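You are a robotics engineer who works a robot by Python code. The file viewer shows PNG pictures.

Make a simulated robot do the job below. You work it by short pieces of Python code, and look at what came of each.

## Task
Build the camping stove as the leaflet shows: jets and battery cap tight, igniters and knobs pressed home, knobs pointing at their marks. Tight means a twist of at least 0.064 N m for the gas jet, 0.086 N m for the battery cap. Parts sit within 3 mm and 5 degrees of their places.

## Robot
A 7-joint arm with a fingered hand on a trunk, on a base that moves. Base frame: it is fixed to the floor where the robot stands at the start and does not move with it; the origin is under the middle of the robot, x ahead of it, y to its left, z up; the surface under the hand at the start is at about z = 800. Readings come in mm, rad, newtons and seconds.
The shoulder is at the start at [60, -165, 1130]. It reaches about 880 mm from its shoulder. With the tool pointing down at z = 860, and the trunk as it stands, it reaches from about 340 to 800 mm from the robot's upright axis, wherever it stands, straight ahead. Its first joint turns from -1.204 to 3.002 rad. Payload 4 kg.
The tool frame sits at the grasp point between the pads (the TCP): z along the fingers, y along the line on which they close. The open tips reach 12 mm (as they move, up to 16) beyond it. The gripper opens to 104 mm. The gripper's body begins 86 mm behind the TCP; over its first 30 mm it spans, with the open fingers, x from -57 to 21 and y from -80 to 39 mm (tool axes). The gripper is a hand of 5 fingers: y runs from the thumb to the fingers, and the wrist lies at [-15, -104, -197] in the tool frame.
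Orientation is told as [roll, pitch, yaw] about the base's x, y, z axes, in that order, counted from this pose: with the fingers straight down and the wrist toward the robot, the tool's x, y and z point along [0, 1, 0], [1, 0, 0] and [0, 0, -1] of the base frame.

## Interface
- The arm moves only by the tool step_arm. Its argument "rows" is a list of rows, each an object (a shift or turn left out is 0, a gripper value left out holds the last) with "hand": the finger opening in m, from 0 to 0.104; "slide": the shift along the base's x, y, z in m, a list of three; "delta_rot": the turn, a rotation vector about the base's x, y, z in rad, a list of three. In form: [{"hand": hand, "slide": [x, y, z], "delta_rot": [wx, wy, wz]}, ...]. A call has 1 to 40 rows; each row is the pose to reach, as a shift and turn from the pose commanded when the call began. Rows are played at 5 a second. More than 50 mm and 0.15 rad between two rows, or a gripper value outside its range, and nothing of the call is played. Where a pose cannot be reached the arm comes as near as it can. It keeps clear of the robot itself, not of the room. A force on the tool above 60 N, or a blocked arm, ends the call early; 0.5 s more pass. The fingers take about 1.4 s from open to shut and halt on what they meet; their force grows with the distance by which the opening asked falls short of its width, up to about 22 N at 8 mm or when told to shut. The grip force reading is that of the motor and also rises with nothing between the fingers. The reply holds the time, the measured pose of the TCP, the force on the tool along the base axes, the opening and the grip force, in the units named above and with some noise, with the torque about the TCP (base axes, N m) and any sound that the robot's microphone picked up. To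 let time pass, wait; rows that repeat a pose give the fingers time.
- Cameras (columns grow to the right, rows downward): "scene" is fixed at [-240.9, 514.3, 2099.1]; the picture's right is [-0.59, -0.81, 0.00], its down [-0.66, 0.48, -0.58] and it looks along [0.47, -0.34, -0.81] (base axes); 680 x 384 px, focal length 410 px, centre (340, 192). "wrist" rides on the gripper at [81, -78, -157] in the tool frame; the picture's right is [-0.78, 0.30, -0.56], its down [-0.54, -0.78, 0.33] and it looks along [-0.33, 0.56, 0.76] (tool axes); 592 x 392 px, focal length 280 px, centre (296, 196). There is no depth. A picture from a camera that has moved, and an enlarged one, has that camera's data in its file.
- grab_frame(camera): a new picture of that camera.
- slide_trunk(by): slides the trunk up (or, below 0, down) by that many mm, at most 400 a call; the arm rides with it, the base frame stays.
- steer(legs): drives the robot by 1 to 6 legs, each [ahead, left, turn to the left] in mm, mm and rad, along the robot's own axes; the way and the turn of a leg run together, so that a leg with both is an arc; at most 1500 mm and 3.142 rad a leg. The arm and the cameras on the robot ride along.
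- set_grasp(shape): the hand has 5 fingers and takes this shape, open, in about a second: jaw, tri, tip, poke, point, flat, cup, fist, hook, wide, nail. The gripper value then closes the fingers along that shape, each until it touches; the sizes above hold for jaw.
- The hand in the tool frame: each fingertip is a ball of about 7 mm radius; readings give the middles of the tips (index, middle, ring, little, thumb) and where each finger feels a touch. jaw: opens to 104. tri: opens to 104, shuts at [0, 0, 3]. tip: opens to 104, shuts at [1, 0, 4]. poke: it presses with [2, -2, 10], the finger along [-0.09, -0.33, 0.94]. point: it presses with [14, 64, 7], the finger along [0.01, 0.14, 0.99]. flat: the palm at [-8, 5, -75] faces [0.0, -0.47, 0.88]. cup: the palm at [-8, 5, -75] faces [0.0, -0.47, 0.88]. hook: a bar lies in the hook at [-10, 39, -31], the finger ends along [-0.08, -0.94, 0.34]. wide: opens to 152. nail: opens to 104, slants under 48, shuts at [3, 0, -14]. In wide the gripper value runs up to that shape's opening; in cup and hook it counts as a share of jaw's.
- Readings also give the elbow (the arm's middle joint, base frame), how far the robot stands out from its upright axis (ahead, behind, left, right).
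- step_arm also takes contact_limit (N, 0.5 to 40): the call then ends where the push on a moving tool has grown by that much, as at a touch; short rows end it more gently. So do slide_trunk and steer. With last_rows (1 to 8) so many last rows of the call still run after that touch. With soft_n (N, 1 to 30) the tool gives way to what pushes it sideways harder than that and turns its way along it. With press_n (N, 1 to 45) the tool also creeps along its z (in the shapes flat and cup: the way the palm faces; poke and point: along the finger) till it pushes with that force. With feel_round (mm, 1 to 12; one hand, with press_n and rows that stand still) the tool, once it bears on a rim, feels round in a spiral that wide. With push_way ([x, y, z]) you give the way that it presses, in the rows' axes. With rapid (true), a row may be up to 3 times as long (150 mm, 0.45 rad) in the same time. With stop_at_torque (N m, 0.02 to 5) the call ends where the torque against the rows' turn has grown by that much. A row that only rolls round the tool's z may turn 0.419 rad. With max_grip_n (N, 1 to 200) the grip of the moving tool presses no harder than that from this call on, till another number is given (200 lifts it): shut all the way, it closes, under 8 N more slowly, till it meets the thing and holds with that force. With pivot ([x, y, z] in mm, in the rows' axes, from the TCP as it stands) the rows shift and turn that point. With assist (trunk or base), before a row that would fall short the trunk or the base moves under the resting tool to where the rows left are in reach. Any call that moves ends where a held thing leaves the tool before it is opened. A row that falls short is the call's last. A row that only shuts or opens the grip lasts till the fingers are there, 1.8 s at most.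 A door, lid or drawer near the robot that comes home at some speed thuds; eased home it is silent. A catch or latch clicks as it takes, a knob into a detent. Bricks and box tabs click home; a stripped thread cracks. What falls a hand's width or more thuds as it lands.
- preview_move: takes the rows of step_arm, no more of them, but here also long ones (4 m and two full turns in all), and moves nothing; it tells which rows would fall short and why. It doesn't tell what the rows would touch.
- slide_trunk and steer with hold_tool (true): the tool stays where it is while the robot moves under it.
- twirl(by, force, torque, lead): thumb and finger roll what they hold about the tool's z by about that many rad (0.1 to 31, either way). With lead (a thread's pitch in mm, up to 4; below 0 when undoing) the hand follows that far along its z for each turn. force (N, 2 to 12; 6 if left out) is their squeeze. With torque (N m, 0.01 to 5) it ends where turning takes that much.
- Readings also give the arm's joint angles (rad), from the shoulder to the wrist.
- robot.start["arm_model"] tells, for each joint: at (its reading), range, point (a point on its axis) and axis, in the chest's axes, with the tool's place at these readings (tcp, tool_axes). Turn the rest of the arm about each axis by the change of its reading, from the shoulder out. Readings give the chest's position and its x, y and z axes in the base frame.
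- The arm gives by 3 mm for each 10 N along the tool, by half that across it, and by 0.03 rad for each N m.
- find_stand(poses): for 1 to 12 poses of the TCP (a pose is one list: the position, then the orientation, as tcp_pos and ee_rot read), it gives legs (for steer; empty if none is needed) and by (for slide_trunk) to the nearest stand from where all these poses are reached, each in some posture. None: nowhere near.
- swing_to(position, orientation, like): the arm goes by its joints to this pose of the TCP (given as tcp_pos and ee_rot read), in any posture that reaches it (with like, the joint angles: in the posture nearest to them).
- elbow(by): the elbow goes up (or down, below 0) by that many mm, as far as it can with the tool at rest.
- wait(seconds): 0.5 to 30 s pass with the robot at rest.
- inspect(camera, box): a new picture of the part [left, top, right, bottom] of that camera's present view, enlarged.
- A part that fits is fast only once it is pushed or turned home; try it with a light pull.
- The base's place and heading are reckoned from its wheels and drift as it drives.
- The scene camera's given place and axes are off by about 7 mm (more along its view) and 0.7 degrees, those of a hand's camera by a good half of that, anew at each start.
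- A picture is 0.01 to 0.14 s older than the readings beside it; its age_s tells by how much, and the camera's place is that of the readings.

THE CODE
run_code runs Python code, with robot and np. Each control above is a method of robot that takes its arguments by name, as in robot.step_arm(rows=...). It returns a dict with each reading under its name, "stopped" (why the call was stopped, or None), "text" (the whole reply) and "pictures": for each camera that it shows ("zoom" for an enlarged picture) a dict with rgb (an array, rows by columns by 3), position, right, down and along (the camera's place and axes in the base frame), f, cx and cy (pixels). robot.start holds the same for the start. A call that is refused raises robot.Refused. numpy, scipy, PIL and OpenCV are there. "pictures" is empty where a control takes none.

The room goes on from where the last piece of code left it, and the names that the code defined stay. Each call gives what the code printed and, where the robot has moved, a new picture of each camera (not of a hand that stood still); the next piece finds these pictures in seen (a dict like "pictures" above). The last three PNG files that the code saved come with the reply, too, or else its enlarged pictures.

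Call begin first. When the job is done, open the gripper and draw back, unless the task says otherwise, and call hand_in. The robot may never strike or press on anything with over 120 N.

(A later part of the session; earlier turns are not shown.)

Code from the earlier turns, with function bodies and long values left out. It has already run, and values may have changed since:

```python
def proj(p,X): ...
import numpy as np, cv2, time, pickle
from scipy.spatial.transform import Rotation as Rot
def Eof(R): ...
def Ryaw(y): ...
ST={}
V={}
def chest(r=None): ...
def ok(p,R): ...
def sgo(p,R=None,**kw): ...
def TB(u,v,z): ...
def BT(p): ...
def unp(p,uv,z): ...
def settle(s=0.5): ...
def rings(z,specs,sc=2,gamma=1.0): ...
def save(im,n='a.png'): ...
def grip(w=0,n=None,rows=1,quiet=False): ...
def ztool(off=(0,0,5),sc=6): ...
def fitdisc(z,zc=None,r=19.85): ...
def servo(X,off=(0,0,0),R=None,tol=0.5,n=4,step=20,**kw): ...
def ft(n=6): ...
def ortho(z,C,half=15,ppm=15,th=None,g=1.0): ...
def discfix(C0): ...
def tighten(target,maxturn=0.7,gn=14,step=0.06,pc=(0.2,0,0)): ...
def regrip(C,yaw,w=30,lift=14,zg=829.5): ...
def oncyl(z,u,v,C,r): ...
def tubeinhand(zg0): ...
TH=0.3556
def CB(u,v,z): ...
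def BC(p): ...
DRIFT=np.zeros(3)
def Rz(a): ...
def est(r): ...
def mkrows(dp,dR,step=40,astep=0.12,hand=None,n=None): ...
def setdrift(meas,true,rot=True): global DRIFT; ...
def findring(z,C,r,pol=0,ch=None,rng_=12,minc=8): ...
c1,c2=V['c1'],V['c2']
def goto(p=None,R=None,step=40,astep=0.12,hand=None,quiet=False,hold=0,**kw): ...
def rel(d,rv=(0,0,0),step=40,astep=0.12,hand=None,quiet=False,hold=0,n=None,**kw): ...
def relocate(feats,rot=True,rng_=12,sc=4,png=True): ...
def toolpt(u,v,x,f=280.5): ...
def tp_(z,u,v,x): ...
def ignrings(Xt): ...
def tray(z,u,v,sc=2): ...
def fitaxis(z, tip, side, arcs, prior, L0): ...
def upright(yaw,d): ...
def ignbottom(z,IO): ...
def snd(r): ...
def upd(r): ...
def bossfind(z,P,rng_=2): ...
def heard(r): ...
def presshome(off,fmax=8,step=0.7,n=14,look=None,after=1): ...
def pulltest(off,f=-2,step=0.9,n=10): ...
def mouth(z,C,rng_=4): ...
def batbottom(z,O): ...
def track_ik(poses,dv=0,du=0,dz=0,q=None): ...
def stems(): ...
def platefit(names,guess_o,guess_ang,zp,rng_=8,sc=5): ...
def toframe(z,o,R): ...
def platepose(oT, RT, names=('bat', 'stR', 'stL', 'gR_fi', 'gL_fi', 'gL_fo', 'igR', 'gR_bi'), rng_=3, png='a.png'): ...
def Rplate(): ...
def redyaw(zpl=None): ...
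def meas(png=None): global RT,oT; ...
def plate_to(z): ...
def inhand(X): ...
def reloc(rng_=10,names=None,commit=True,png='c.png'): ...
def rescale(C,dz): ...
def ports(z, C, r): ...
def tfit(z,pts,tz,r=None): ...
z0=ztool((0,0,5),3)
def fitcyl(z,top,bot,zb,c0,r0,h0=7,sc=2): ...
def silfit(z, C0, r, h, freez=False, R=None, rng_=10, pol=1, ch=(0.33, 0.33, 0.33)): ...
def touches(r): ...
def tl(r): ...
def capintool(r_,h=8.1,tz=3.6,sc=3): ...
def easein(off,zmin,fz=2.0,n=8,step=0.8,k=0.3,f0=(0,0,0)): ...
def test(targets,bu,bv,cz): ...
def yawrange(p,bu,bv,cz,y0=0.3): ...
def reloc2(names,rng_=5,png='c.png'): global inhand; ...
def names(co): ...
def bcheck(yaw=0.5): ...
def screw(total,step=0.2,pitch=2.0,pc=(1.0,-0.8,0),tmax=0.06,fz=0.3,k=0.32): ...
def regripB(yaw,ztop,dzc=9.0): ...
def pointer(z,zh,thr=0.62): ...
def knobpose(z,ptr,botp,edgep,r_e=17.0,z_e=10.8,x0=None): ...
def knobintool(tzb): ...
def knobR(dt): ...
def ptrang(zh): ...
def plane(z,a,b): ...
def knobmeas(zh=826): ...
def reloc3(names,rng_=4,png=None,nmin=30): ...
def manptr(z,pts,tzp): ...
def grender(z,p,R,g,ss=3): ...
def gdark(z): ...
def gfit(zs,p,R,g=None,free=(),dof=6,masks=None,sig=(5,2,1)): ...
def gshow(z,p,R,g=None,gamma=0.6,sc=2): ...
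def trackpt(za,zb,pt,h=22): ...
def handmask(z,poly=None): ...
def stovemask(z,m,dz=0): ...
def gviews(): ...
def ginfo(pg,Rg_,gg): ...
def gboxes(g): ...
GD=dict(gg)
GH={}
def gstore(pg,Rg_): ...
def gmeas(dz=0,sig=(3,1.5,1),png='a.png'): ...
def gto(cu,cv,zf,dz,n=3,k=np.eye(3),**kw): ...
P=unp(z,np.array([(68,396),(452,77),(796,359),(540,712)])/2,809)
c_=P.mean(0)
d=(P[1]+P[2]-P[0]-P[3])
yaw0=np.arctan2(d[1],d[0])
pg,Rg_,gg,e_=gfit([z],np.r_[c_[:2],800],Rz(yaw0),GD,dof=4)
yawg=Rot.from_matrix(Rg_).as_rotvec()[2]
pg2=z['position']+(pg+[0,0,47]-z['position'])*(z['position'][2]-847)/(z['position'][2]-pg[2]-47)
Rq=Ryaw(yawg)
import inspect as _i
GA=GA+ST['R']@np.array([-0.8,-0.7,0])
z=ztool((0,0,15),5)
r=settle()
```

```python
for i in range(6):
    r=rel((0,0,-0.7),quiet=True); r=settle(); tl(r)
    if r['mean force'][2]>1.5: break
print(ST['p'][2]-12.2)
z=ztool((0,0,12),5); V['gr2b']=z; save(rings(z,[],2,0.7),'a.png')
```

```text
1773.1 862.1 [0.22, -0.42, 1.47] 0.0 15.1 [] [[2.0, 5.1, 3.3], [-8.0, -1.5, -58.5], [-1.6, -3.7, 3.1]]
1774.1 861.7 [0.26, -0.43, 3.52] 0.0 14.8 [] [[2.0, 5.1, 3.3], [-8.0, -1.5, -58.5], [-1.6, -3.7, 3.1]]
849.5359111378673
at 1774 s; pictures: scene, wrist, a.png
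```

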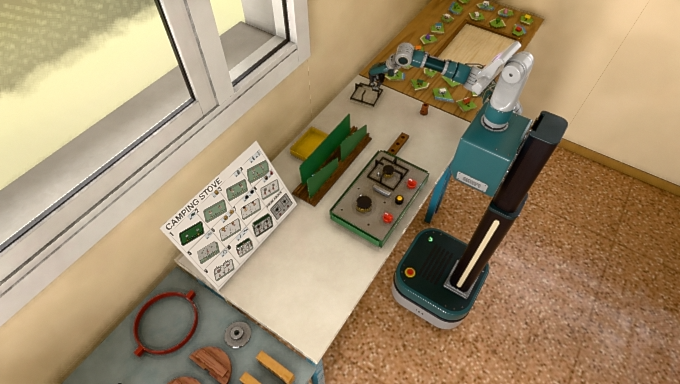

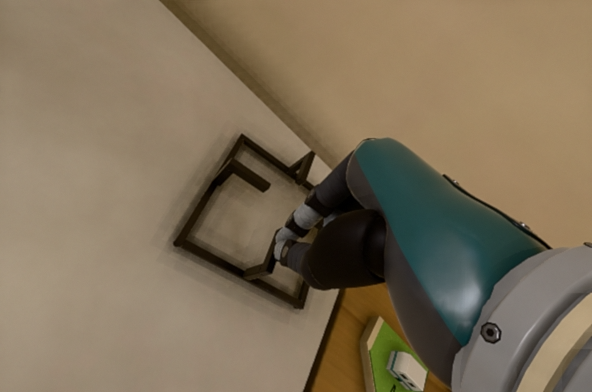

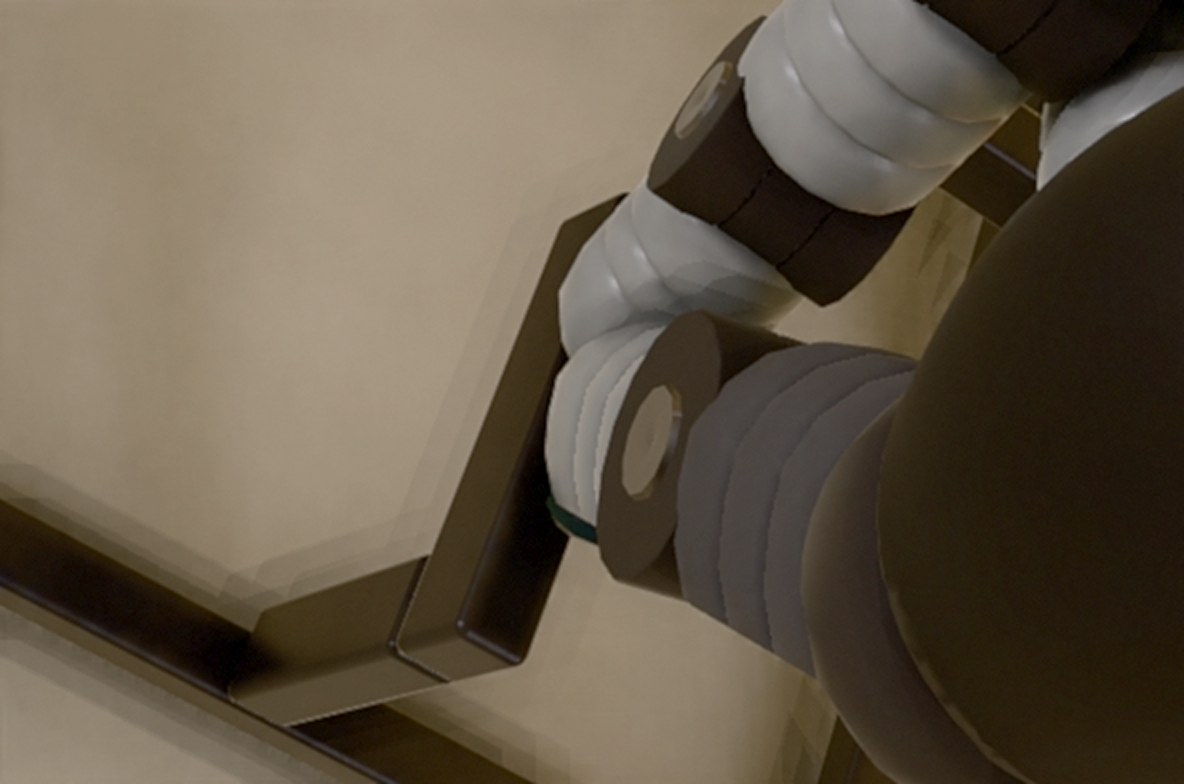

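```python
z=V['gr2b']; ZT2=850.0
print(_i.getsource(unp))
c1=unp(z,463/2,628/2,ZT2); c2=unp(z,519/2,660/2,ZT2)
print(ST['R'].T@(c1-ST['p']),ST['R'].T@(c2-ST['p']),np.linalg.norm(c1-c2))
z0=V['gr2']
for u,v in ((610,238),(653,264),(482,566),(527,595)):
    c=unp(z0,u/2,v/2,ZT2); print(ST['R'].T@(c-ST['p']))
rel((0,0,9),quiet=True); grip(46,15); settle()
z=ztool((0,0,21),5); V['gr2c']=z; save(rings(z,[],2,0.7),'a.png'); print(ST['p'])
```

```text
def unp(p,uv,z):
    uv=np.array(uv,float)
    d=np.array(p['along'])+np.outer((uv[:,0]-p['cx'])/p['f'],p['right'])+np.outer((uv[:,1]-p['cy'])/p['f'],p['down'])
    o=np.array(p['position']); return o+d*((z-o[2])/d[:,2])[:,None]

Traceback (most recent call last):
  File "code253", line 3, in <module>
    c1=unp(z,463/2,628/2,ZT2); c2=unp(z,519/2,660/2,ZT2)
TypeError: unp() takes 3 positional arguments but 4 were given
at 1774 s; pictures: none, as the robot has not moved
```

```python
z=V['gr2b']; ZT2=850.0
c1,c2=unp(z,[(463/2,628/2),(519/2,660/2)],ZT2)
print(ST['R'].T@(c1-ST['p']),ST['R'].T@(c2-ST['p']),np.linalg.norm(c1-c2))
z0=V['gr2']
for u,v in ((610,238),(653,264),(482,566),(527,595)):
    c=unp(z0,[(u/2,v/2)],ZT2)[0]; print(ST['R'].T@(c-ST['p']))
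rel((0,0,9),quiet=True); grip(46,15); settle()
z=ztool((0,0,21),5); V['gr2c']=z; save(rings(z,[],2,0.7),'a.png'); print(ST['p'])
```

```text
[  3.47 -19.24  11.65] [ -1.22 -19.33  11.67] 4.685491743202984
[ 2.87 15.87 11.78]
[-2.4 15.8 11.8]
[  3.02 -18.67  11.66]
[ -2.07 -19.14  11.67]
 t 1775.9 p [ 850.9 -486.8  870.4] e [-0.01 -0.    0.52] raw [848.5, -467.6, 869.7] F [-0.32, 0.1, -0.17] T [0.01, 0.0, 0.02] w 44.4 g 0.0 stop: None
    | stops so far: 1, the hardest at 63 N
    tips [0.4, 30.5, 4.2] [0.1, -30.3, 3.2]
[ 850.9  -486.77  870.45]
at 1776 s; pictures: scene, wrist, a.png
```

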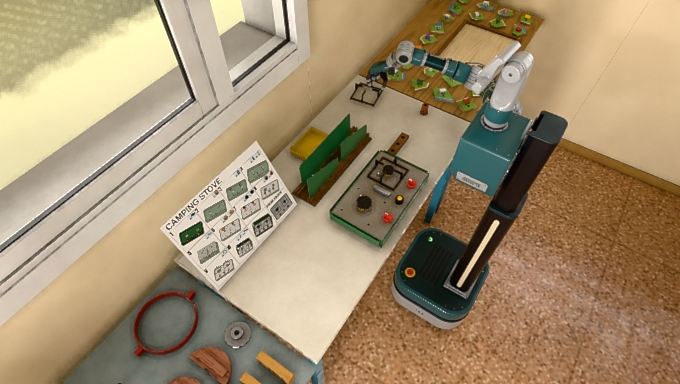

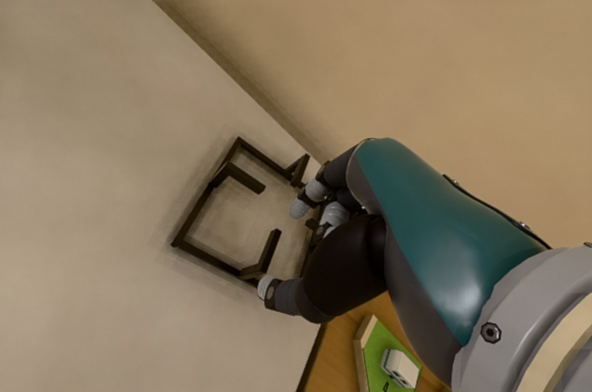

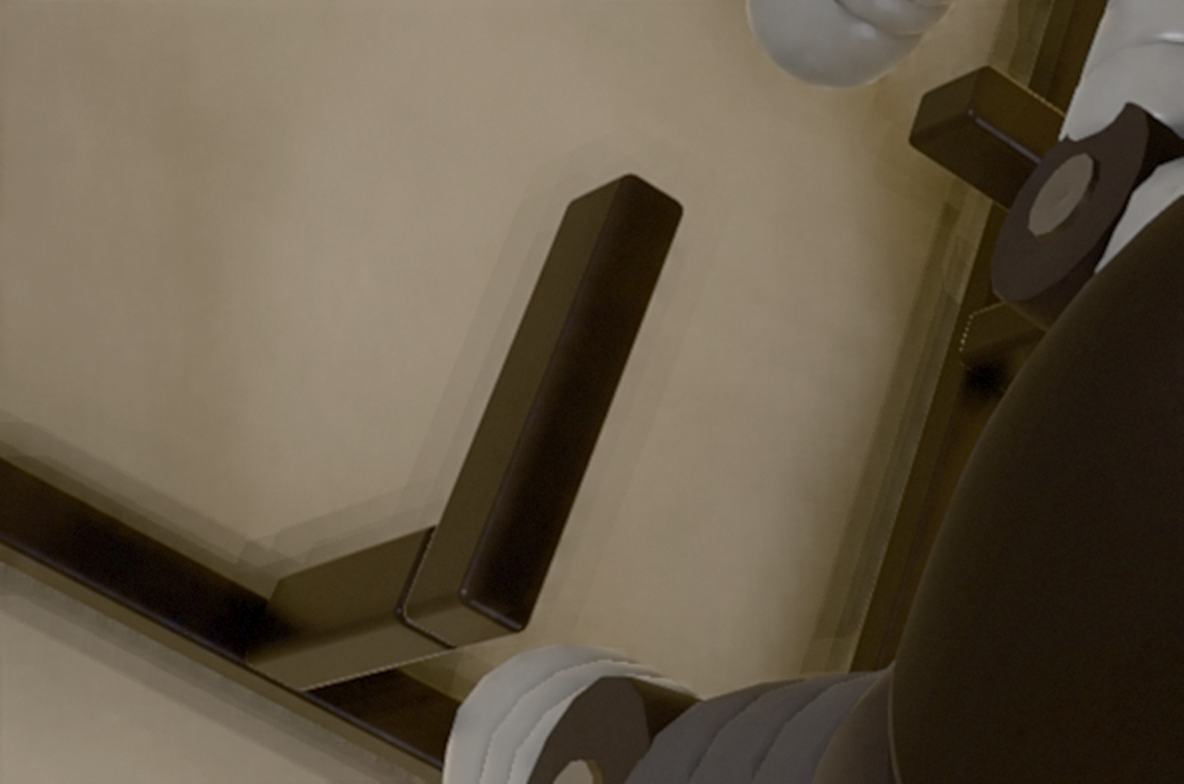

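```python
z0=V['gr2c']
cs=unp(z0,np.array([(632,176),(684,209),(465,596),(523,629)])/2,ZT2)
for c in cs: print(ST['R'].T@(c-ST['p']))
GA2=cs.mean(0); print(GA2)
servo(np.r_[GA2[:2],ZT2+6],(0.3,-0.7,3.6),Rq,tol=0.4,step=3,contact_limit=2)
servo(np.r_[GA2[:2],ZT2-3.4],(0.3,-0.7,3.6),Rq,tol=0.4,step=2,contact_limit=2)
tl(ST['r'])
z=ztool((0,0,4),5); V['gr2d']=z
im=rings(z,[],2,0.7).copy()
for o in ((0.3,-18,0.2),(0.3,17,0.2)):
    u,v=proj(z,ST['p']+ST['R']@np.array(o)); cv2.circle(im,(int(2*u),int(2*v)),4,(255,0,0),-1)
save(im,'a.png')
```

```text
[ 3.55 16.82 20.47]
[-1.48 16.75 20.5 ]
[  3.87 -18.    20.38]
[ -1.14 -18.1   20.41]
[ 849.86 -486.12  850.  ]
servo 1 err [ 0.14 -0.18  0.58] rot [-3.54 -3.14  4.61] mrad
servo 3 err [ 0.79 -1.27 -0.82] rot [0.39 1.29 3.23] mrad
1783.5 851.0 [-0.41, -0.2, 0.08] 44.6 0.0 [] [[0.4, 30.5, 4.2], [-7.9, -4.5, -47.5], [0.1, -30.3, 3.2]]
at 1784 s; pictures: scene, wrist, a.png
```

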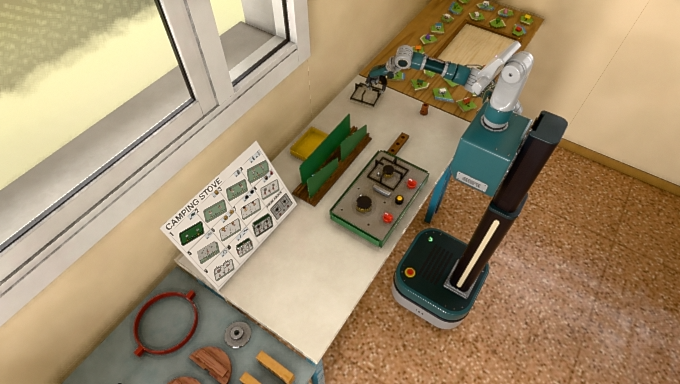

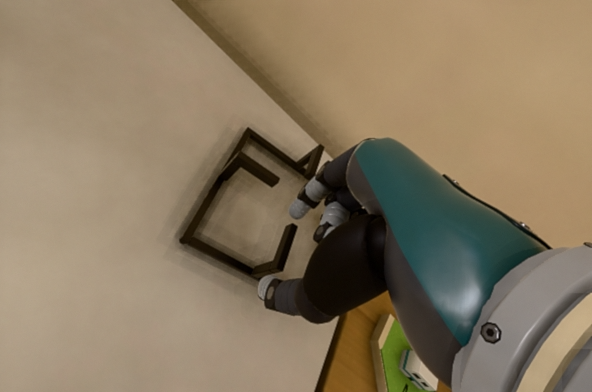

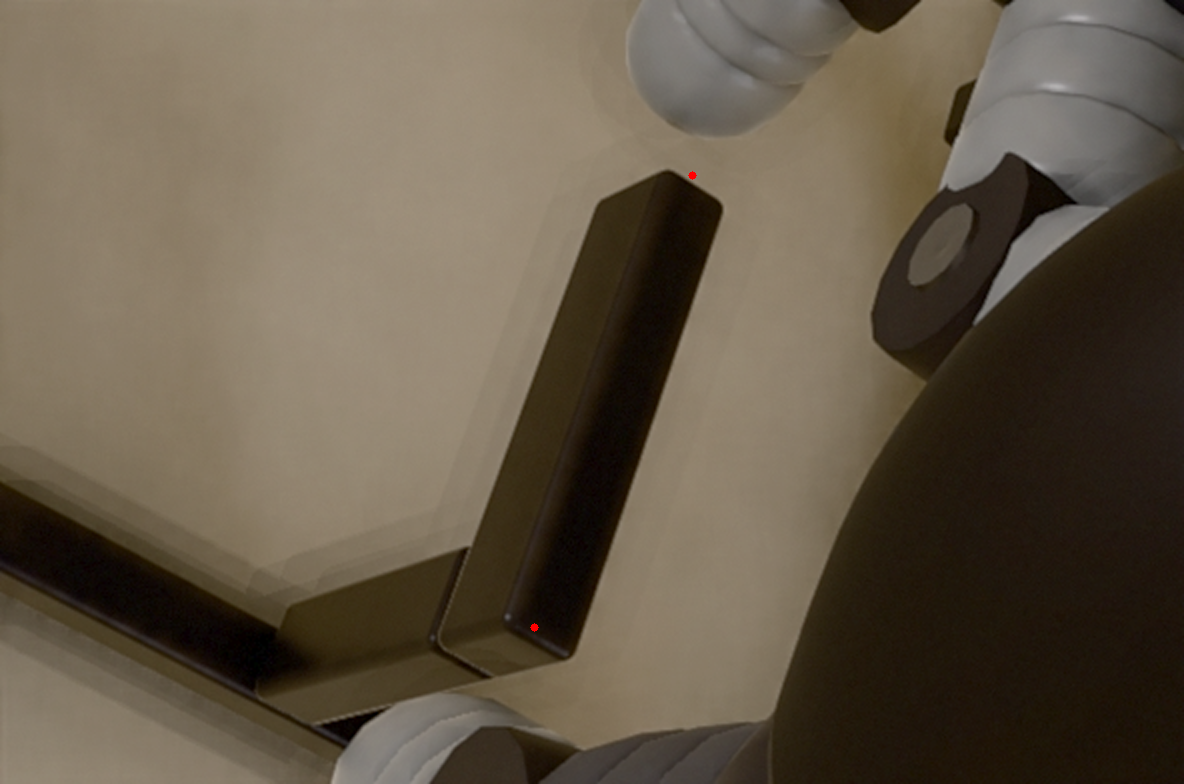

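```python
z0=V['gr2d']
cs=unp(z0,np.array([(668,171),(723,205),(508,620),(571,657)])/2,ZT2)
for c in cs: print(ST['R'].T@(c-ST['p']))
GA3=cs.mean(0); print(GA3)
rel((0,0,-1.0),quiet=True); settle(); tl(ST['r']); print(ST['R'].T@(GA3-ST['p']))
z=ztool((0,0,4),5); V['gr2d']=z
im=rings(z,[],2,0.7).copy()
for o in ((0.3,-18,ST['p'][2]-ZT2),(0.3,17,ST['p'][2]-ZT2)):
    u,v=proj(z,ST['p']+ST['R']@np.array(o)); cv2.circle(im,(int(2*u),int(2*v)),4,(255,0,0),-1)
save(im,'a.png')
```

```text
[ 1.84 16.73  1.04]
[-3.19 16.8   1.04]
[  1.86 -18.08   1.  ]
[ -3.3  -18.2    1.01]
[ 849.57 -485.71  850.  ]
1784.7 849.0 [0.42, -0.1, -0.12] 44.6 0.1 [] [[0.4, 30.5, 4.2], [-7.9, -4.5, -47.5], [0.1, -30.3, 3.2]]
[-0.7  -0.77 -1.03]
at 1785 s; pictures: scene, wrist, a.png
```

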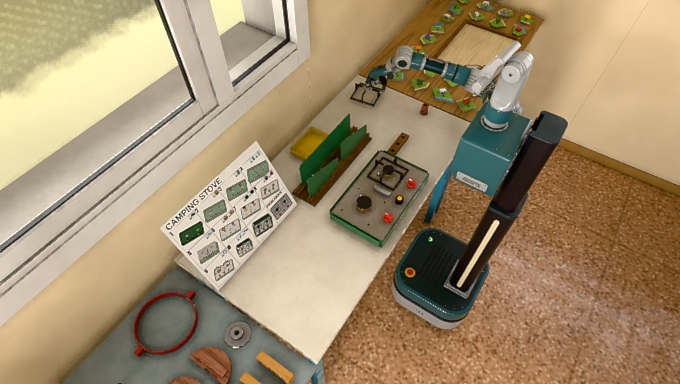

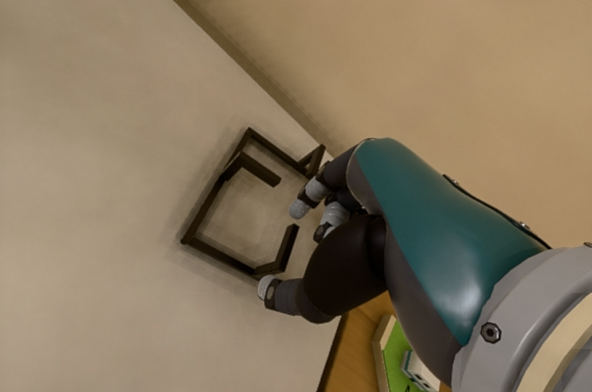

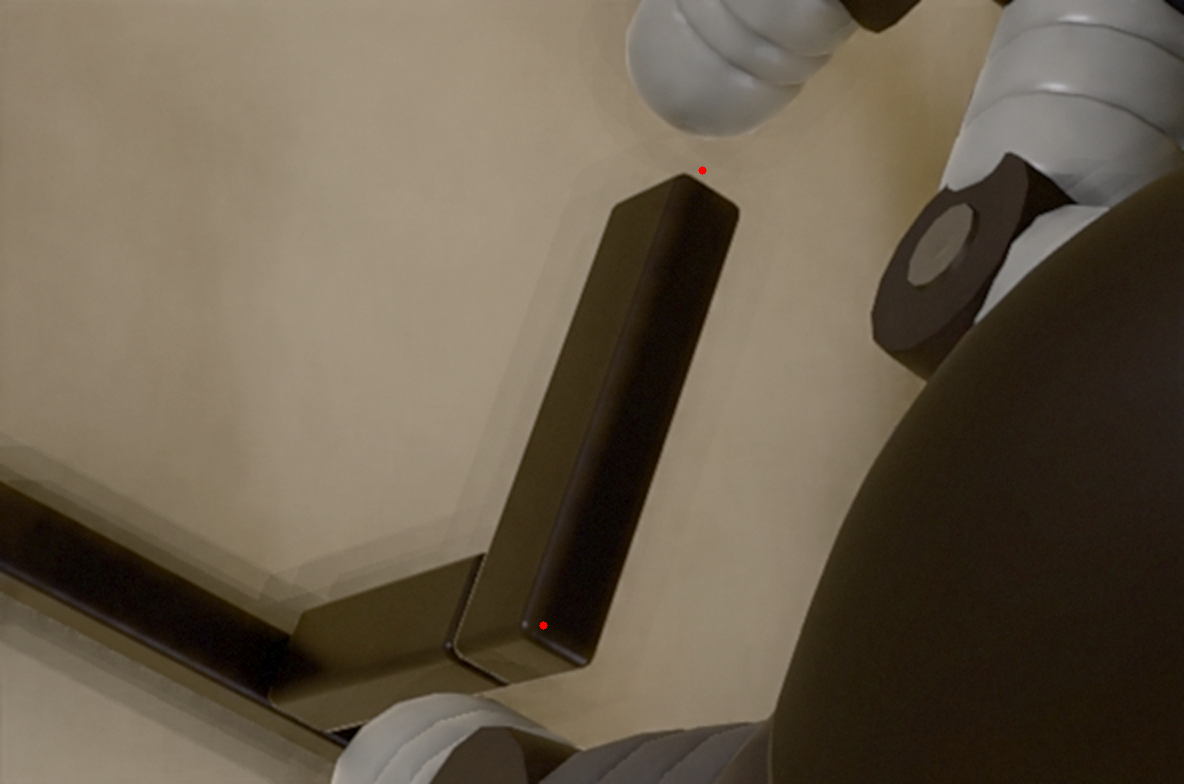

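```python
print(GD)
d=ST['R']@np.array([-1.0,-0.5,0]); rel((d[0],d[1],0.8),quiet=True); settle(); tl(ST['r']); print(ST['R'].T@(GA3-ST['p']))
z=ztool((0,0,4),5); V['gr2d']=z
im=rings(z,[],2,0.7).copy()
for o in ((0.3,-18,ST['p'][2]-ZT2),(0.3,17,ST['p'][2]-ZT2)):
    u,v=proj(z,ST['p']+ST['R']@np.array(o)); cv2.circle(im,(int(2*u),int(2*v)),4,(255,0,0),-1)
save(im,'a.png')
```

```text
{'a': np.float64(59.47524998140166), 'w': np.float64(5.304791924514582), 'hf': 4.5, 'hb': np.float64(4.620069513600761), 'H': np.float64(47.06379156081888), 'ri': np.float64(24.460505770875166), 'ha': np.float64(8.76210274552129), 'wf': 4.0, 'wp': np.float64(7.065034062948283), 'wa': np.float64(5.161284433010454)}
1785.8 849.9 [-0.2, -0.08, 0.41] 44.6 0.1 [] [[0.4, 30.5, 4.2], [-7.9, -4.5, -47.5], [0.1, -30.3, 3.2]]
[ 1.47 -0.03 -0.07]
at 1786 s; pictures: scene, wrist, a.png
```

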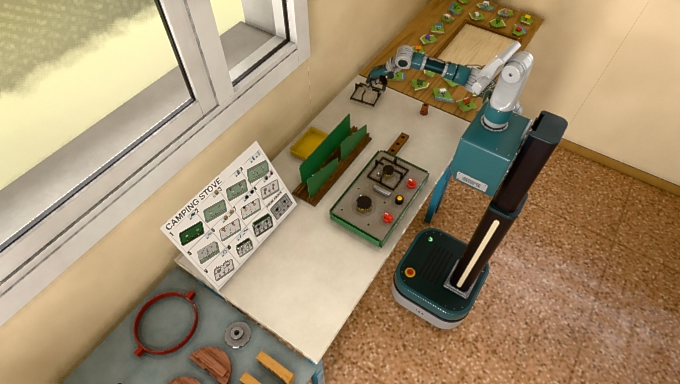

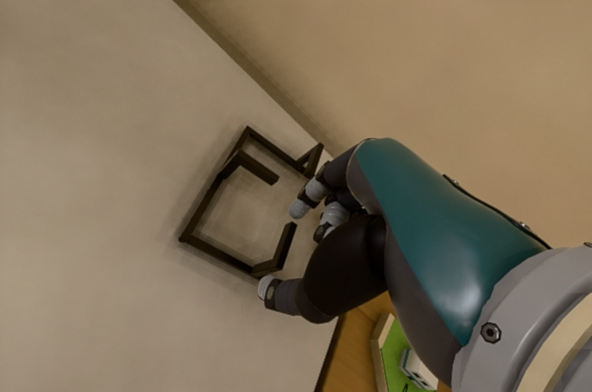

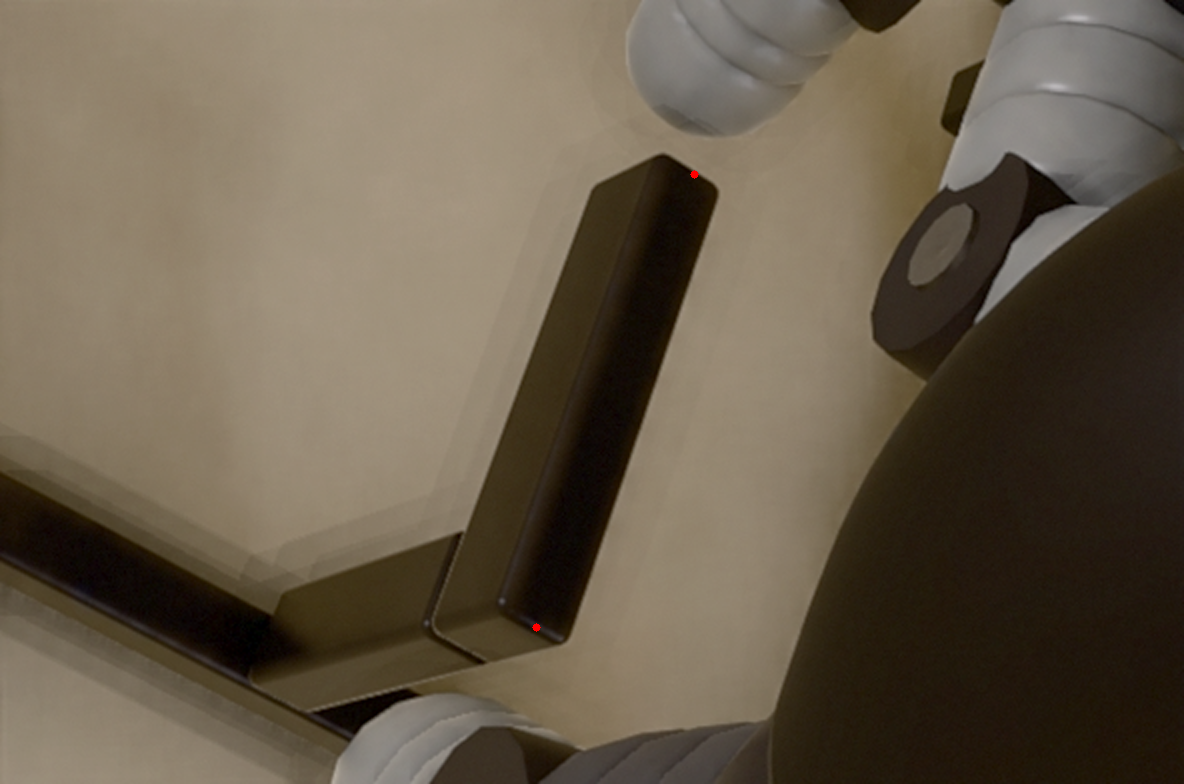

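```python
r=grip(0,5); r=settle(); tl(r)
r=grip(0,15); r=settle(); tl(r)
for i in range(4):
    rel((0,0,2.5),quiet=True); r=settle(); tl(r)
rel((0,0,14),step=4,quiet=True); r=settle(); tl(r)
save(rings(ztool((0,0,8),4),[],2,0.7),'a.png')
```

```text
t 1786.9 p [ 850.1 -486.8  850.2] e [-0.   -0.    0.51] raw [847.6, -467.1, 849.3] F [-0.05, -0.29, -0.04] T [0.0, 0.02, -0.01] w 30.4 g 5.2 stop: None
    | touch: [[-0.4, 18.2, 4.0], -, -, -, [-0.4, -17.1, 3.0]]
    | stops so far: 1, the hardest at 63 N
    tips [-0.4, 23.0, 4.4] [0.5, -24.2, 2.4]
1787.4 850.2 [-0.62, -0.82, -0.19] 30.0 5.3 [[0.3, 18.5, 3.6], [-0.4, -18.6, 3.1]] [[-0.4, 23.0, 4.4], [-8.7, -4.4, -54.3], [0.5, -24.2, 2.4]]
 t 1788.1 p [ 850.4 -486.7  850.2] e [-0.   -0.    0.51] raw [847.8, -467.0, 849.1] F [-0.37, -0.22, -0.04] T [0.02, 0.03, -0.03] w 29.8 g 14.9 stop: None
    | touch: [[0.0, 18.4, 3.8], -, -, -, [-0.7, -18.0, 3.0]]
    | stops so far: 1, the hardest at 63 N
    tips [1.0, 22.4, 3.7] [0.4, -23.6, 3.6]
1788.6 850.1 [-0.04, -0.89, 0.59] 29.4 15.0 [[0.6, 18.6, 4.7], [-0.1, -18.0, 2.5]] [[1.0, 22.4, 3.7], [-7.9, -2.2, -59.1], [0.4, -23.6, 3.6]]
1789.7 851.4 [-0.06, -0.19, -1.68] 29.2 14.8 [[1.1, 17.6, 4.1], [0.3, -17.6, 3.0]] [[1.0, 22.4, 3.7], [-7.9, -2.2, -59.1], [0.4, -23.6, 3.6]]
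1790.8 852.4 [-0.14, 0.21, -1.91] 29.1 15.0 [[1.3, 17.5, 4.4], [0.6, -18.1, 3.1]] [[1.0, 22.4, 3.7], [-7.9, -2.2, -59.1], [0.9, -22.7, 3.0]]
1791.9 855.5 [-0.04, 0.26, -2.32] 29.1 15.0 [[1.2, 18.0, 3.9], [0.2, -17.5, 3.1]] [[1.0, 22.4, 3.7], [-7.9, -2.2, -59.1], [0.9, -22.7, 3.0]]
1792.9 857.8 [-0.14, 0.16, -2.37] 29.0 15.0 [[1.1, 17.8, 3.7], [0.9, -18.5, 3.4]] [[1.0, 22.4, 3.7], [-7.9, -2.2, -59.1], [0.9, -22.7, 3.0]]
1794.7 873.2 [-0.02, 0.29, -2.27] 29.0 14.5 [[1.0, 18.7, 4.7], [0.8, -18.3, 2.8]] [[1.0, 22.4, 3.7], [-7.9, -2.2, -59.1], [0.9, -22.7, 3.0]]
at 1795 s; pictures: scene, wrist, a.png
```

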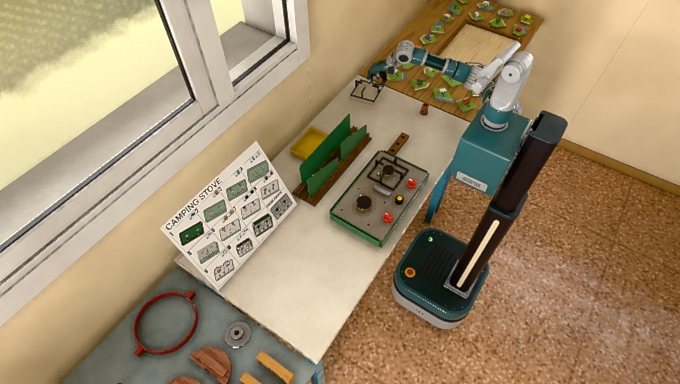

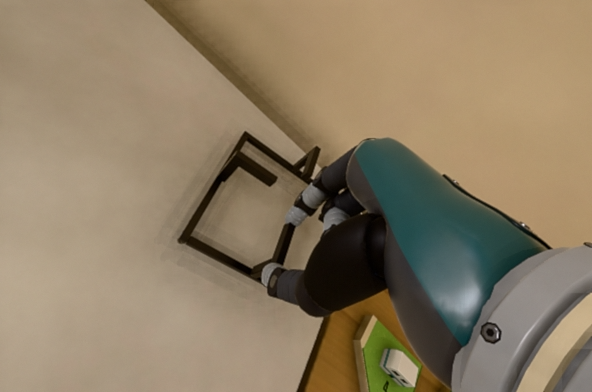

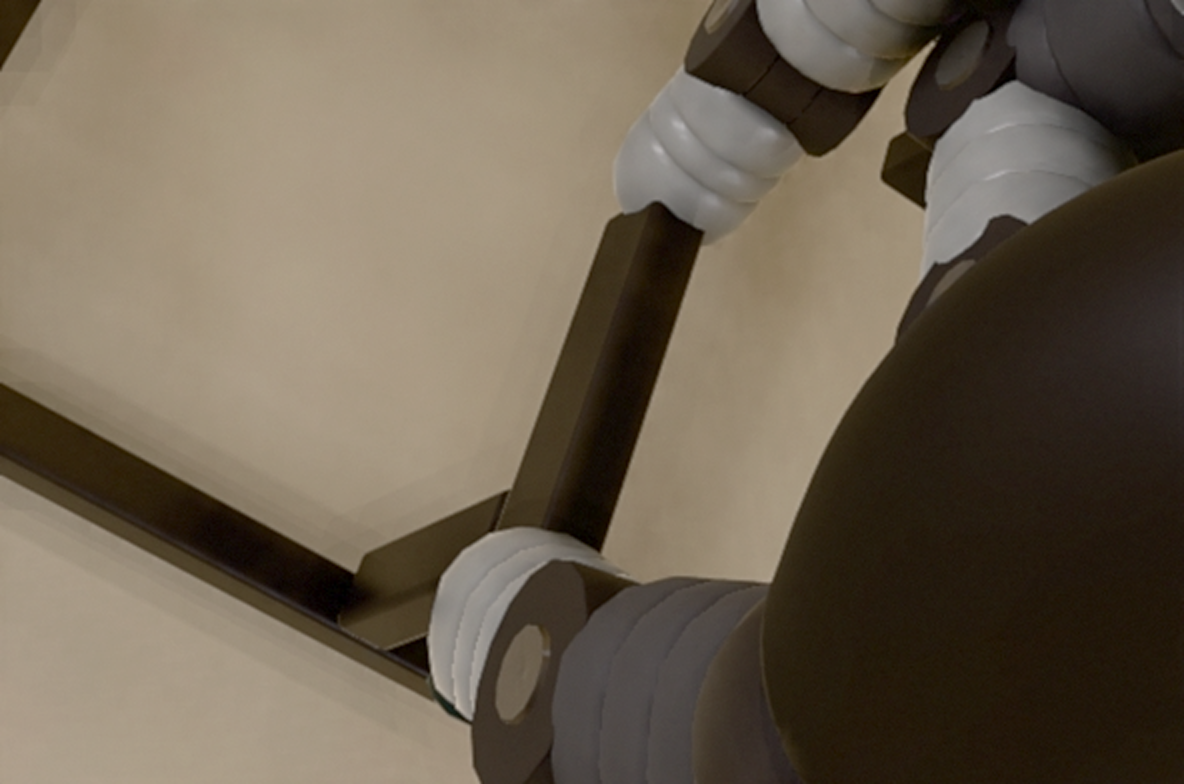

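```python
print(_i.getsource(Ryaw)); print(BT(chest()[0]))
tg=[('yaw90 hi',TB(340,-217,965),Ryaw(TH+np.pi/2)),('yaw90 lo',TB(340,-217,892),Ryaw(TH+np.pi/2)),('yaw0 hi',TB(299,-176,965),Ryaw(TH)),('yaw0 lo',TB(299,-176,892),Ryaw(TH))]
for b in ((7,-434,1138),(7,-250,1138),(7,-100,1138),(-80,-100,1138)):
    print(b); test(tg,*b)
```

```text
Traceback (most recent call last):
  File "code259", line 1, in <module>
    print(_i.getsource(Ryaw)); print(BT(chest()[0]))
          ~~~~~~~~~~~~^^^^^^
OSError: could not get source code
at 1795 s; pictures: none, as the robot has not moved
```

```python
print(BT(chest()[0]), Eof(Ryaw(TH)), Eof(Rq), yawg)
tg=[('yaw90 hi',TB(340,-217,965),Ryaw(TH+np.pi/2)),('yaw90 lo',TB(340,-217,892),Ryaw(TH+np.pi/2)),('yaw0 hi',TB(299,-176,965),Ryaw(TH)),('yaw0 lo',TB(299,-176,892),Ryaw(TH))]
for b in ((7,-434,1138),(7,-250,1138),(7,-100,1138),(-80,-100,1138)):
    print(b); test(tg,*b)
```

```text
[   9.71 -436.59 1138.9 ] [0.   0.   0.36] [0.   0.   0.52] 0.515034220900547
(7, -434, 1138)
   yaw90 hi | near: e0 m0.54 j4 [ 1.31  0.14 -1.26  1.97  1.3  -1.29  0.2 ] elbow [ 396. -621. 1054.] | best [(np.float64(0.54), 4), (np.float64(0.14), 7)]
   yaw90 lo | near: e0 m0.55 j4 [ 1.1   0.16 -1.29  1.96  1.12 -1.27  0.11] elbow [ 371. -625.  988.] | best [(np.float64(0.55), 4), (np.float64(0.24), 3)]
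   yaw0 hi | near: e0 m0.04 j2 [ 2.02 -0.37 -1.68  1.87  1.39 -1.59  2.25] elbow [ 346. -452. 1271.] | best [(np.float64(0.04), 2)]
   yaw0 lo | near: e0 m0.02 j2 [ 1.68 -0.38 -1.76  1.86  1.1  -1.74  2.26] elbow [ 372. -446. 1167.] | best [(np.float64(0.02), 2), (np.float64(0.0), 2)]
(7, -250, 1138)
   yaw90 hi | near: e0 m0.20 j4 [ 1.14  0.7  -1.01  2.31  1.53 -1.34 -0.05] elbow [ 321. -613. 1034.] | best [(np.float64(0.2), 4), (np.float64(0.11), 2)]
   yaw90 lo | near: e0 m0.21 j4 [ 0.91  0.71 -1.04  2.3   1.34 -1.3  -0.15] elbow [ 289. -616.  981.] | best [(np.float64(0.21), 4), (np.float64(0.21), 4)]
   yaw0 hi | near: e0 m0.04 j4 [ 2.12  0.1  -1.77  2.47  1.35 -1.52  2.4 ] elbow [ 359. -421. 1312.] | best [(np.float64(0.04), 4), (np.float64(0.04), 4)]
   yaw0 lo | near: e0 m0.05 j4 [ 1.84  0.04 -1.92  2.46  1.06 -1.65  2.48] elbow [ 397. -401. 1222.] | best [(np.float64(0.05), 4), (np.float64(0.05), 4)]
(7, -100, 1138)
   yaw90 hi | near: e0 m0.17 j4 [ 0.83  1.19 -0.64  2.34  1.86 -1.35 -0.52] elbow [ 183. -571. 1057.] | best [(np.float64(0.17), 4), (np.float64(0.17), 4)]
   yaw90 lo | near: e0 m0.18 j4 [ 0.61  1.19 -0.67  2.33  1.69 -1.22 -0.63] elbow [ 162. -571. 1034.] | best [(np.float64(0.18), 4), (np.float64(0.18), 4)]
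   yaw0 hi | near: e150 m0.00 j4 [ 1.88  0.9  -1.68  2.51  1.16 -1.67  1.94] elbow [ 286. -513. 1204.] | best []
   yaw0 lo | near: e146 m0.00 j4 [ 1.29  0.89 -1.64  2.51  0.61 -1.86  1.83] elbow [ 289. -511. 1072.] | best []
(-80, -100, 1138)
   yaw90 hi | near: e0 m0.48 j4 [ 1.03  1.03 -0.82  2.04  1.83 -1.41 -0.64] elbow [ 151. -543. 1052.] | best [(np.float64(0.48), 4), (np.float64(0.36), 2)]
   yaw90 lo | near: e0 m0.48 j4 [ 0.82  1.02 -0.8   2.03  1.71 -1.32 -0.73] elbow [ 132. -541. 1018.] | best [(np.float64(0.48), 4), (np.float64(0.48), 4)]
   yaw0 hi | near: e24 m0.00 j4 [ 1.66  0.9  -1.55  2.51  1.04 -1.64  1.66] elbow [ 210. -512. 1158.] | best []
   yaw0 lo | near: e18 m0.00 j4 [ 1.18  0.89 -1.39  2.51  0.67 -1.72  1.55] elbow [ 196. -510. 1052.] | best []
at 1795 s; pictures: none, as the robot has not moved
```

```python
R90=Ryaw(TH+np.pi/2)
goto(np.r_[ST['p'][:2],940],step=12,quiet=True); r=settle(); tl(r)
sgo(TB(560,-720,1005),Rq,step=16,quiet=True); r=settle(); tl(r)
print(ok(TB(420,-560,1005),R90))
sgo(TB(420,-560,1005),R90,step=16,astep=0.06,quiet=True); r=settle(); tl(r); print(r['joint angles'],BT(np.array(r['elbow'])) if 'elbow' in r else r.keys())
```

```text
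1796.8 939.5 [0.42, -0.56, -2.15] 28.9 14.6 [[1.0, 18.1, 4.1], [1.4, -18.9, 3.2]] [[1.0, 22.4, 3.7], [-7.9, -2.2, -59.1], [0.9, -22.7, 3.0]]
1799.1 1005.8 [0.03, -0.27, -2.3] 29.1 14.6 [[1.1, 18.2, 4.2], [0.0, -17.9, 3.0]] [[1.0, 22.4, 3.7], [-7.9, -2.2, -59.1], [0.7, -22.6, 3.1]]
True
1804.9 1005.7 [0.17, -0.09, -2.34] 30.6 14.5 [[0.8, 18.3, 4.1], [0.2, -18.1, 2.9]] [[1.0, 22.4, 3.7], [-7.9, -2.2, -59.1], [0.7, -22.6, 3.1]]
[0.953, 0.878, -0.567, 2.066, 1.784, -1.621, -0.497] [ 267.55 -850.45 1024.9 ]
at 1805 s; pictures: scene, wrist
```

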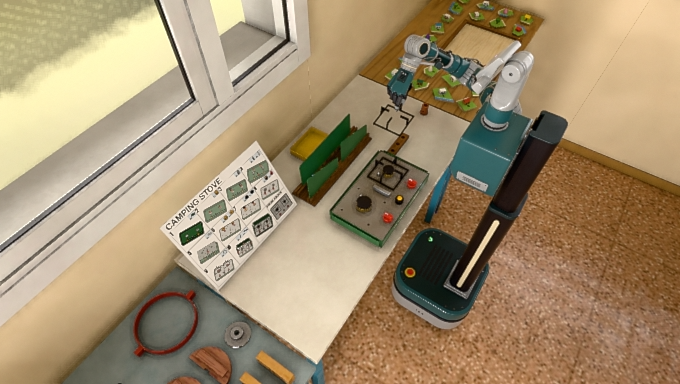

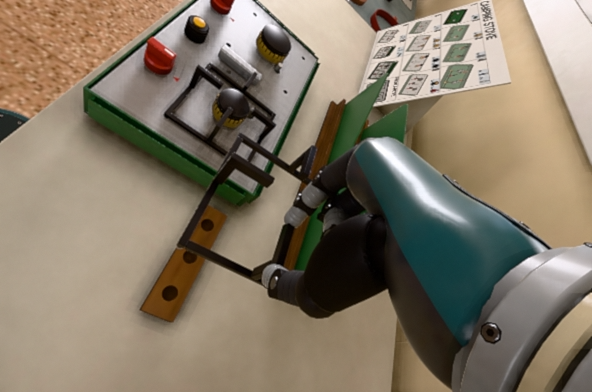

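```python
sgo(CB(0,51,985),R90,step=16,quiet=True); r=settle(); tl(r); print(r['joint angles'],BT(np.array(r['elbow'])))
print(GH)
dz=reloc3(['gL_fo','gL_fi','gL_bo','gL_bi'],8,'b.png')
print(BC(ST['p']),DRIFT)
```

```text
1811.1 980.9 [0.24, 0.02, -2.05] 30.6 14.9 [[0.8, 17.6, 4.3], [3.5, -18.6, 2.0]] [[0.2, 20.7, 4.7], [-7.9, -2.2, -59.1], [2.7, -23.7, 3.5]]
[1.18, 0.01, -1.105, 1.941, 1.206, -1.487, 0.164] [ 387.07 -580.9  1020.5 ]
{'o': array([-0.44, 37.8 , 51.35]), 'R': array([[-1.  ,  0.  ,  0.02],
       [ 0.01,  1.  ,  0.08],
       [-0.02,  0.08, -1.  ]])}
['gL_fo', 'gL_fi', 'gL_bi'] dz 3.62
drift [  8.85 -12.83 -15.9 ] res [-0.05  0.01  0.05  0.04 -0.01 -0.05]
[ -1.72  51.25 980.94] [  8.85 -12.83  -0.02]
at 1811 s; pictures: scene, wrist, b.png
```

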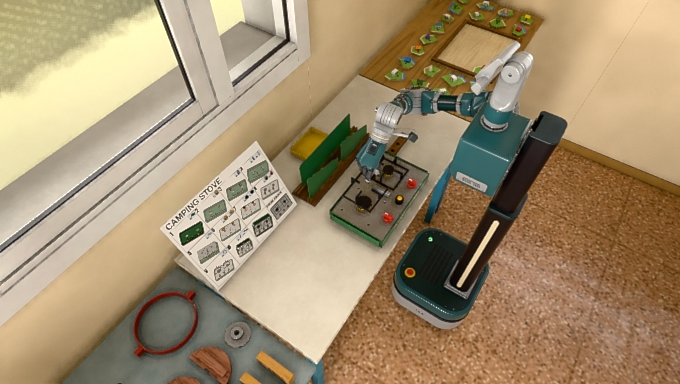

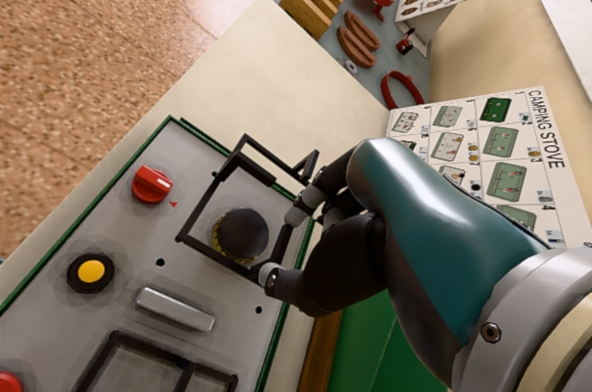

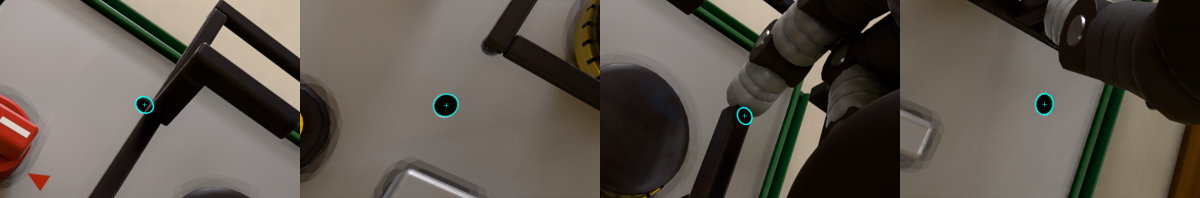

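```python
r=settle(); tl(r)
pg,Rg_=gmeas(dz,sig=(5,3,1.5,1))
r=settle(); tl(r)
```

```text
1811.6 980.9 [-0.27, -0.14, -2.09] 30.6 14.9 [[1.3, 18.4, 4.2], [1.3, -17.9, 3.0]] [[1.2, 21.9, 3.8], [-7.9, -2.2, -59.1], [1.0, -23.3, 2.4]]
grate case [ -2.52  88.93 932.07] tool [ 0.55 38.05 52.22] rot deg [-5.07 -0.47  0.17] 0.026
1812.2 980.9 [-0.1, 0.0, -2.57] 30.6 15.0 [[1.0, 18.1, 4.5], [0.8, -18.4, 2.6]] [[1.2, 21.9, 3.8], [-7.9, -2.2, -59.1], [1.0, -23.3, 2.4]]
at 1812 s; pictures: scene, wrist, a.png
```

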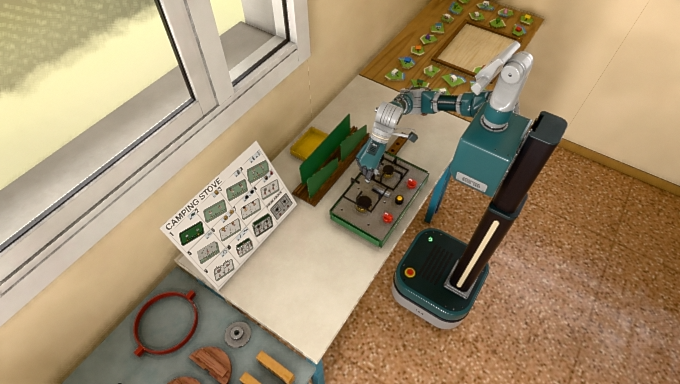

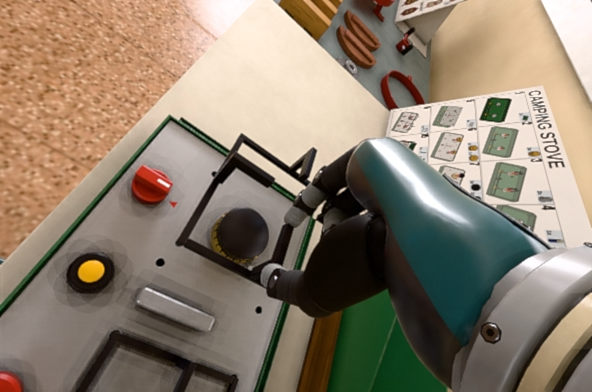

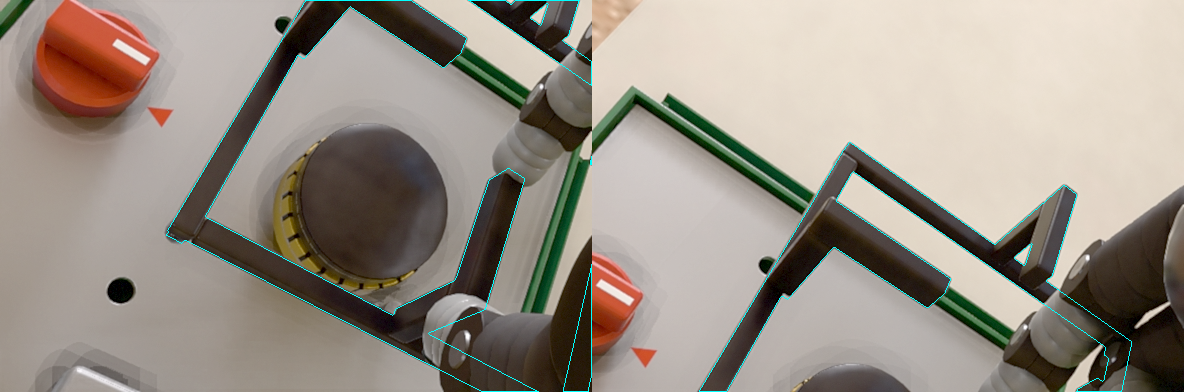

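```python
gto(0,90,895,dz,step=8,contact_limit=3)
r=settle(); tl(r)
dz=reloc3(['gL_fo','gL_fi','gL_bo','gL_bi'],4,'b.png')
pg,Rg_=gmeas(dz)
```

```text
servo 2 err [ 0.13 -0.51 -0.1 ] rot [-0.19 -0.13  3.76] mrad
1817.6 940.4 [0.07, 0.1, -2.3] 30.6 14.9 [[0.8, 18.1, 3.8], [1.1, -18.8, 2.5]] [[1.2, 21.9, 3.8], [-7.9, -2.2, -59.1], [1.0, -23.3, 2.4]]
['gL_fo', 'gL_fi', 'gL_bi'] dz 2.92
drift [  8.49 -13.18 -11.82] res [-0.06  0.05  0.11  0.01 -0.05 -0.06]
grate case [ -1.11  90.08 894.27] tool [ 0.83 37.81 52.32] rot deg [-0.26  0.18  0.23] 0.049
at 1818 s; pictures: scene, wrist, b.png, a.png
```

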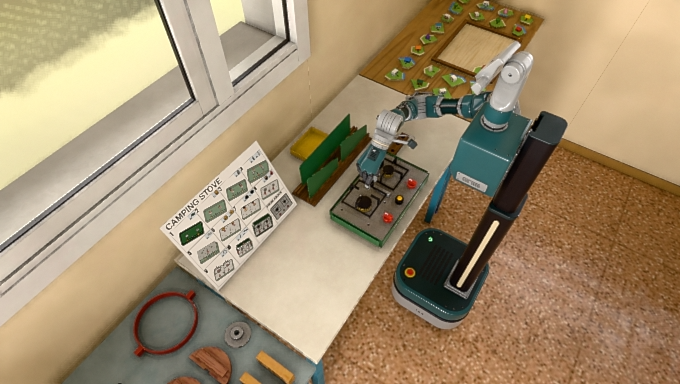

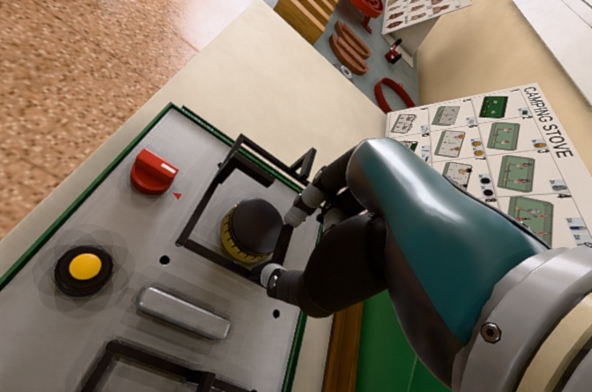

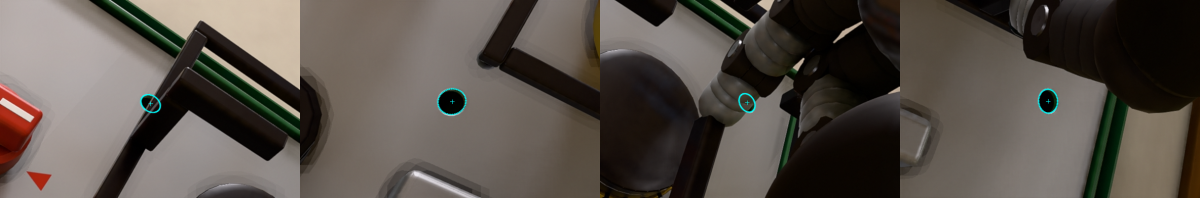

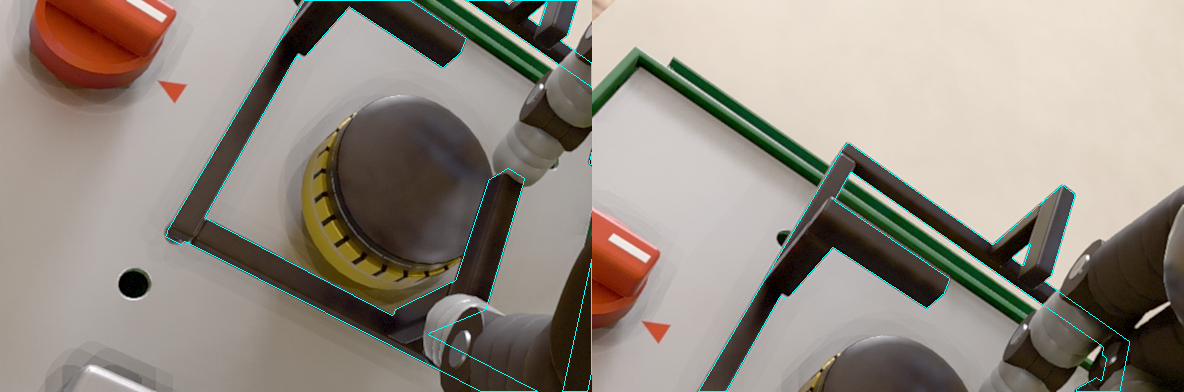

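```python
gto(0,90,864,dz,step=5,contact_limit=2)
r=settle(); tl(r)
try: dz=reloc3(['gL_fo','gL_fi','gL_bo','gL_bi'],3,'b.png')
except AssertionError as e: print('reloc failed',e)
pg,Rg_=gmeas(dz)
```

```text
servo 2 err [0.58 0.03 1.14] rot [2.31 2.88 2.78] mrad
1822.7 909.5 [0.19, -0.14, -2.02] 30.6 15.3 [[0.9, 18.3, 3.4], [1.8, -19.2, 2.9]] [[1.2, 21.9, 3.8], [-7.9, -2.2, -59.1], [1.0, -23.3, 2.4]]
['gL_fo', 'gL_fi', 'gL_bi'] dz 2.96
drift [  8.88 -13.25 -14.6 ] res [-0.1   0.02  0.12  0.09 -0.02 -0.1 ]
grate case [  0.58  89.83 863.5 ] tool [ 0.88 37.67 52.24] rot deg [-0.26 -0.23 -0.29] 0.049
at 1823 s; pictures: scene, wrist, b.png, a.png
```

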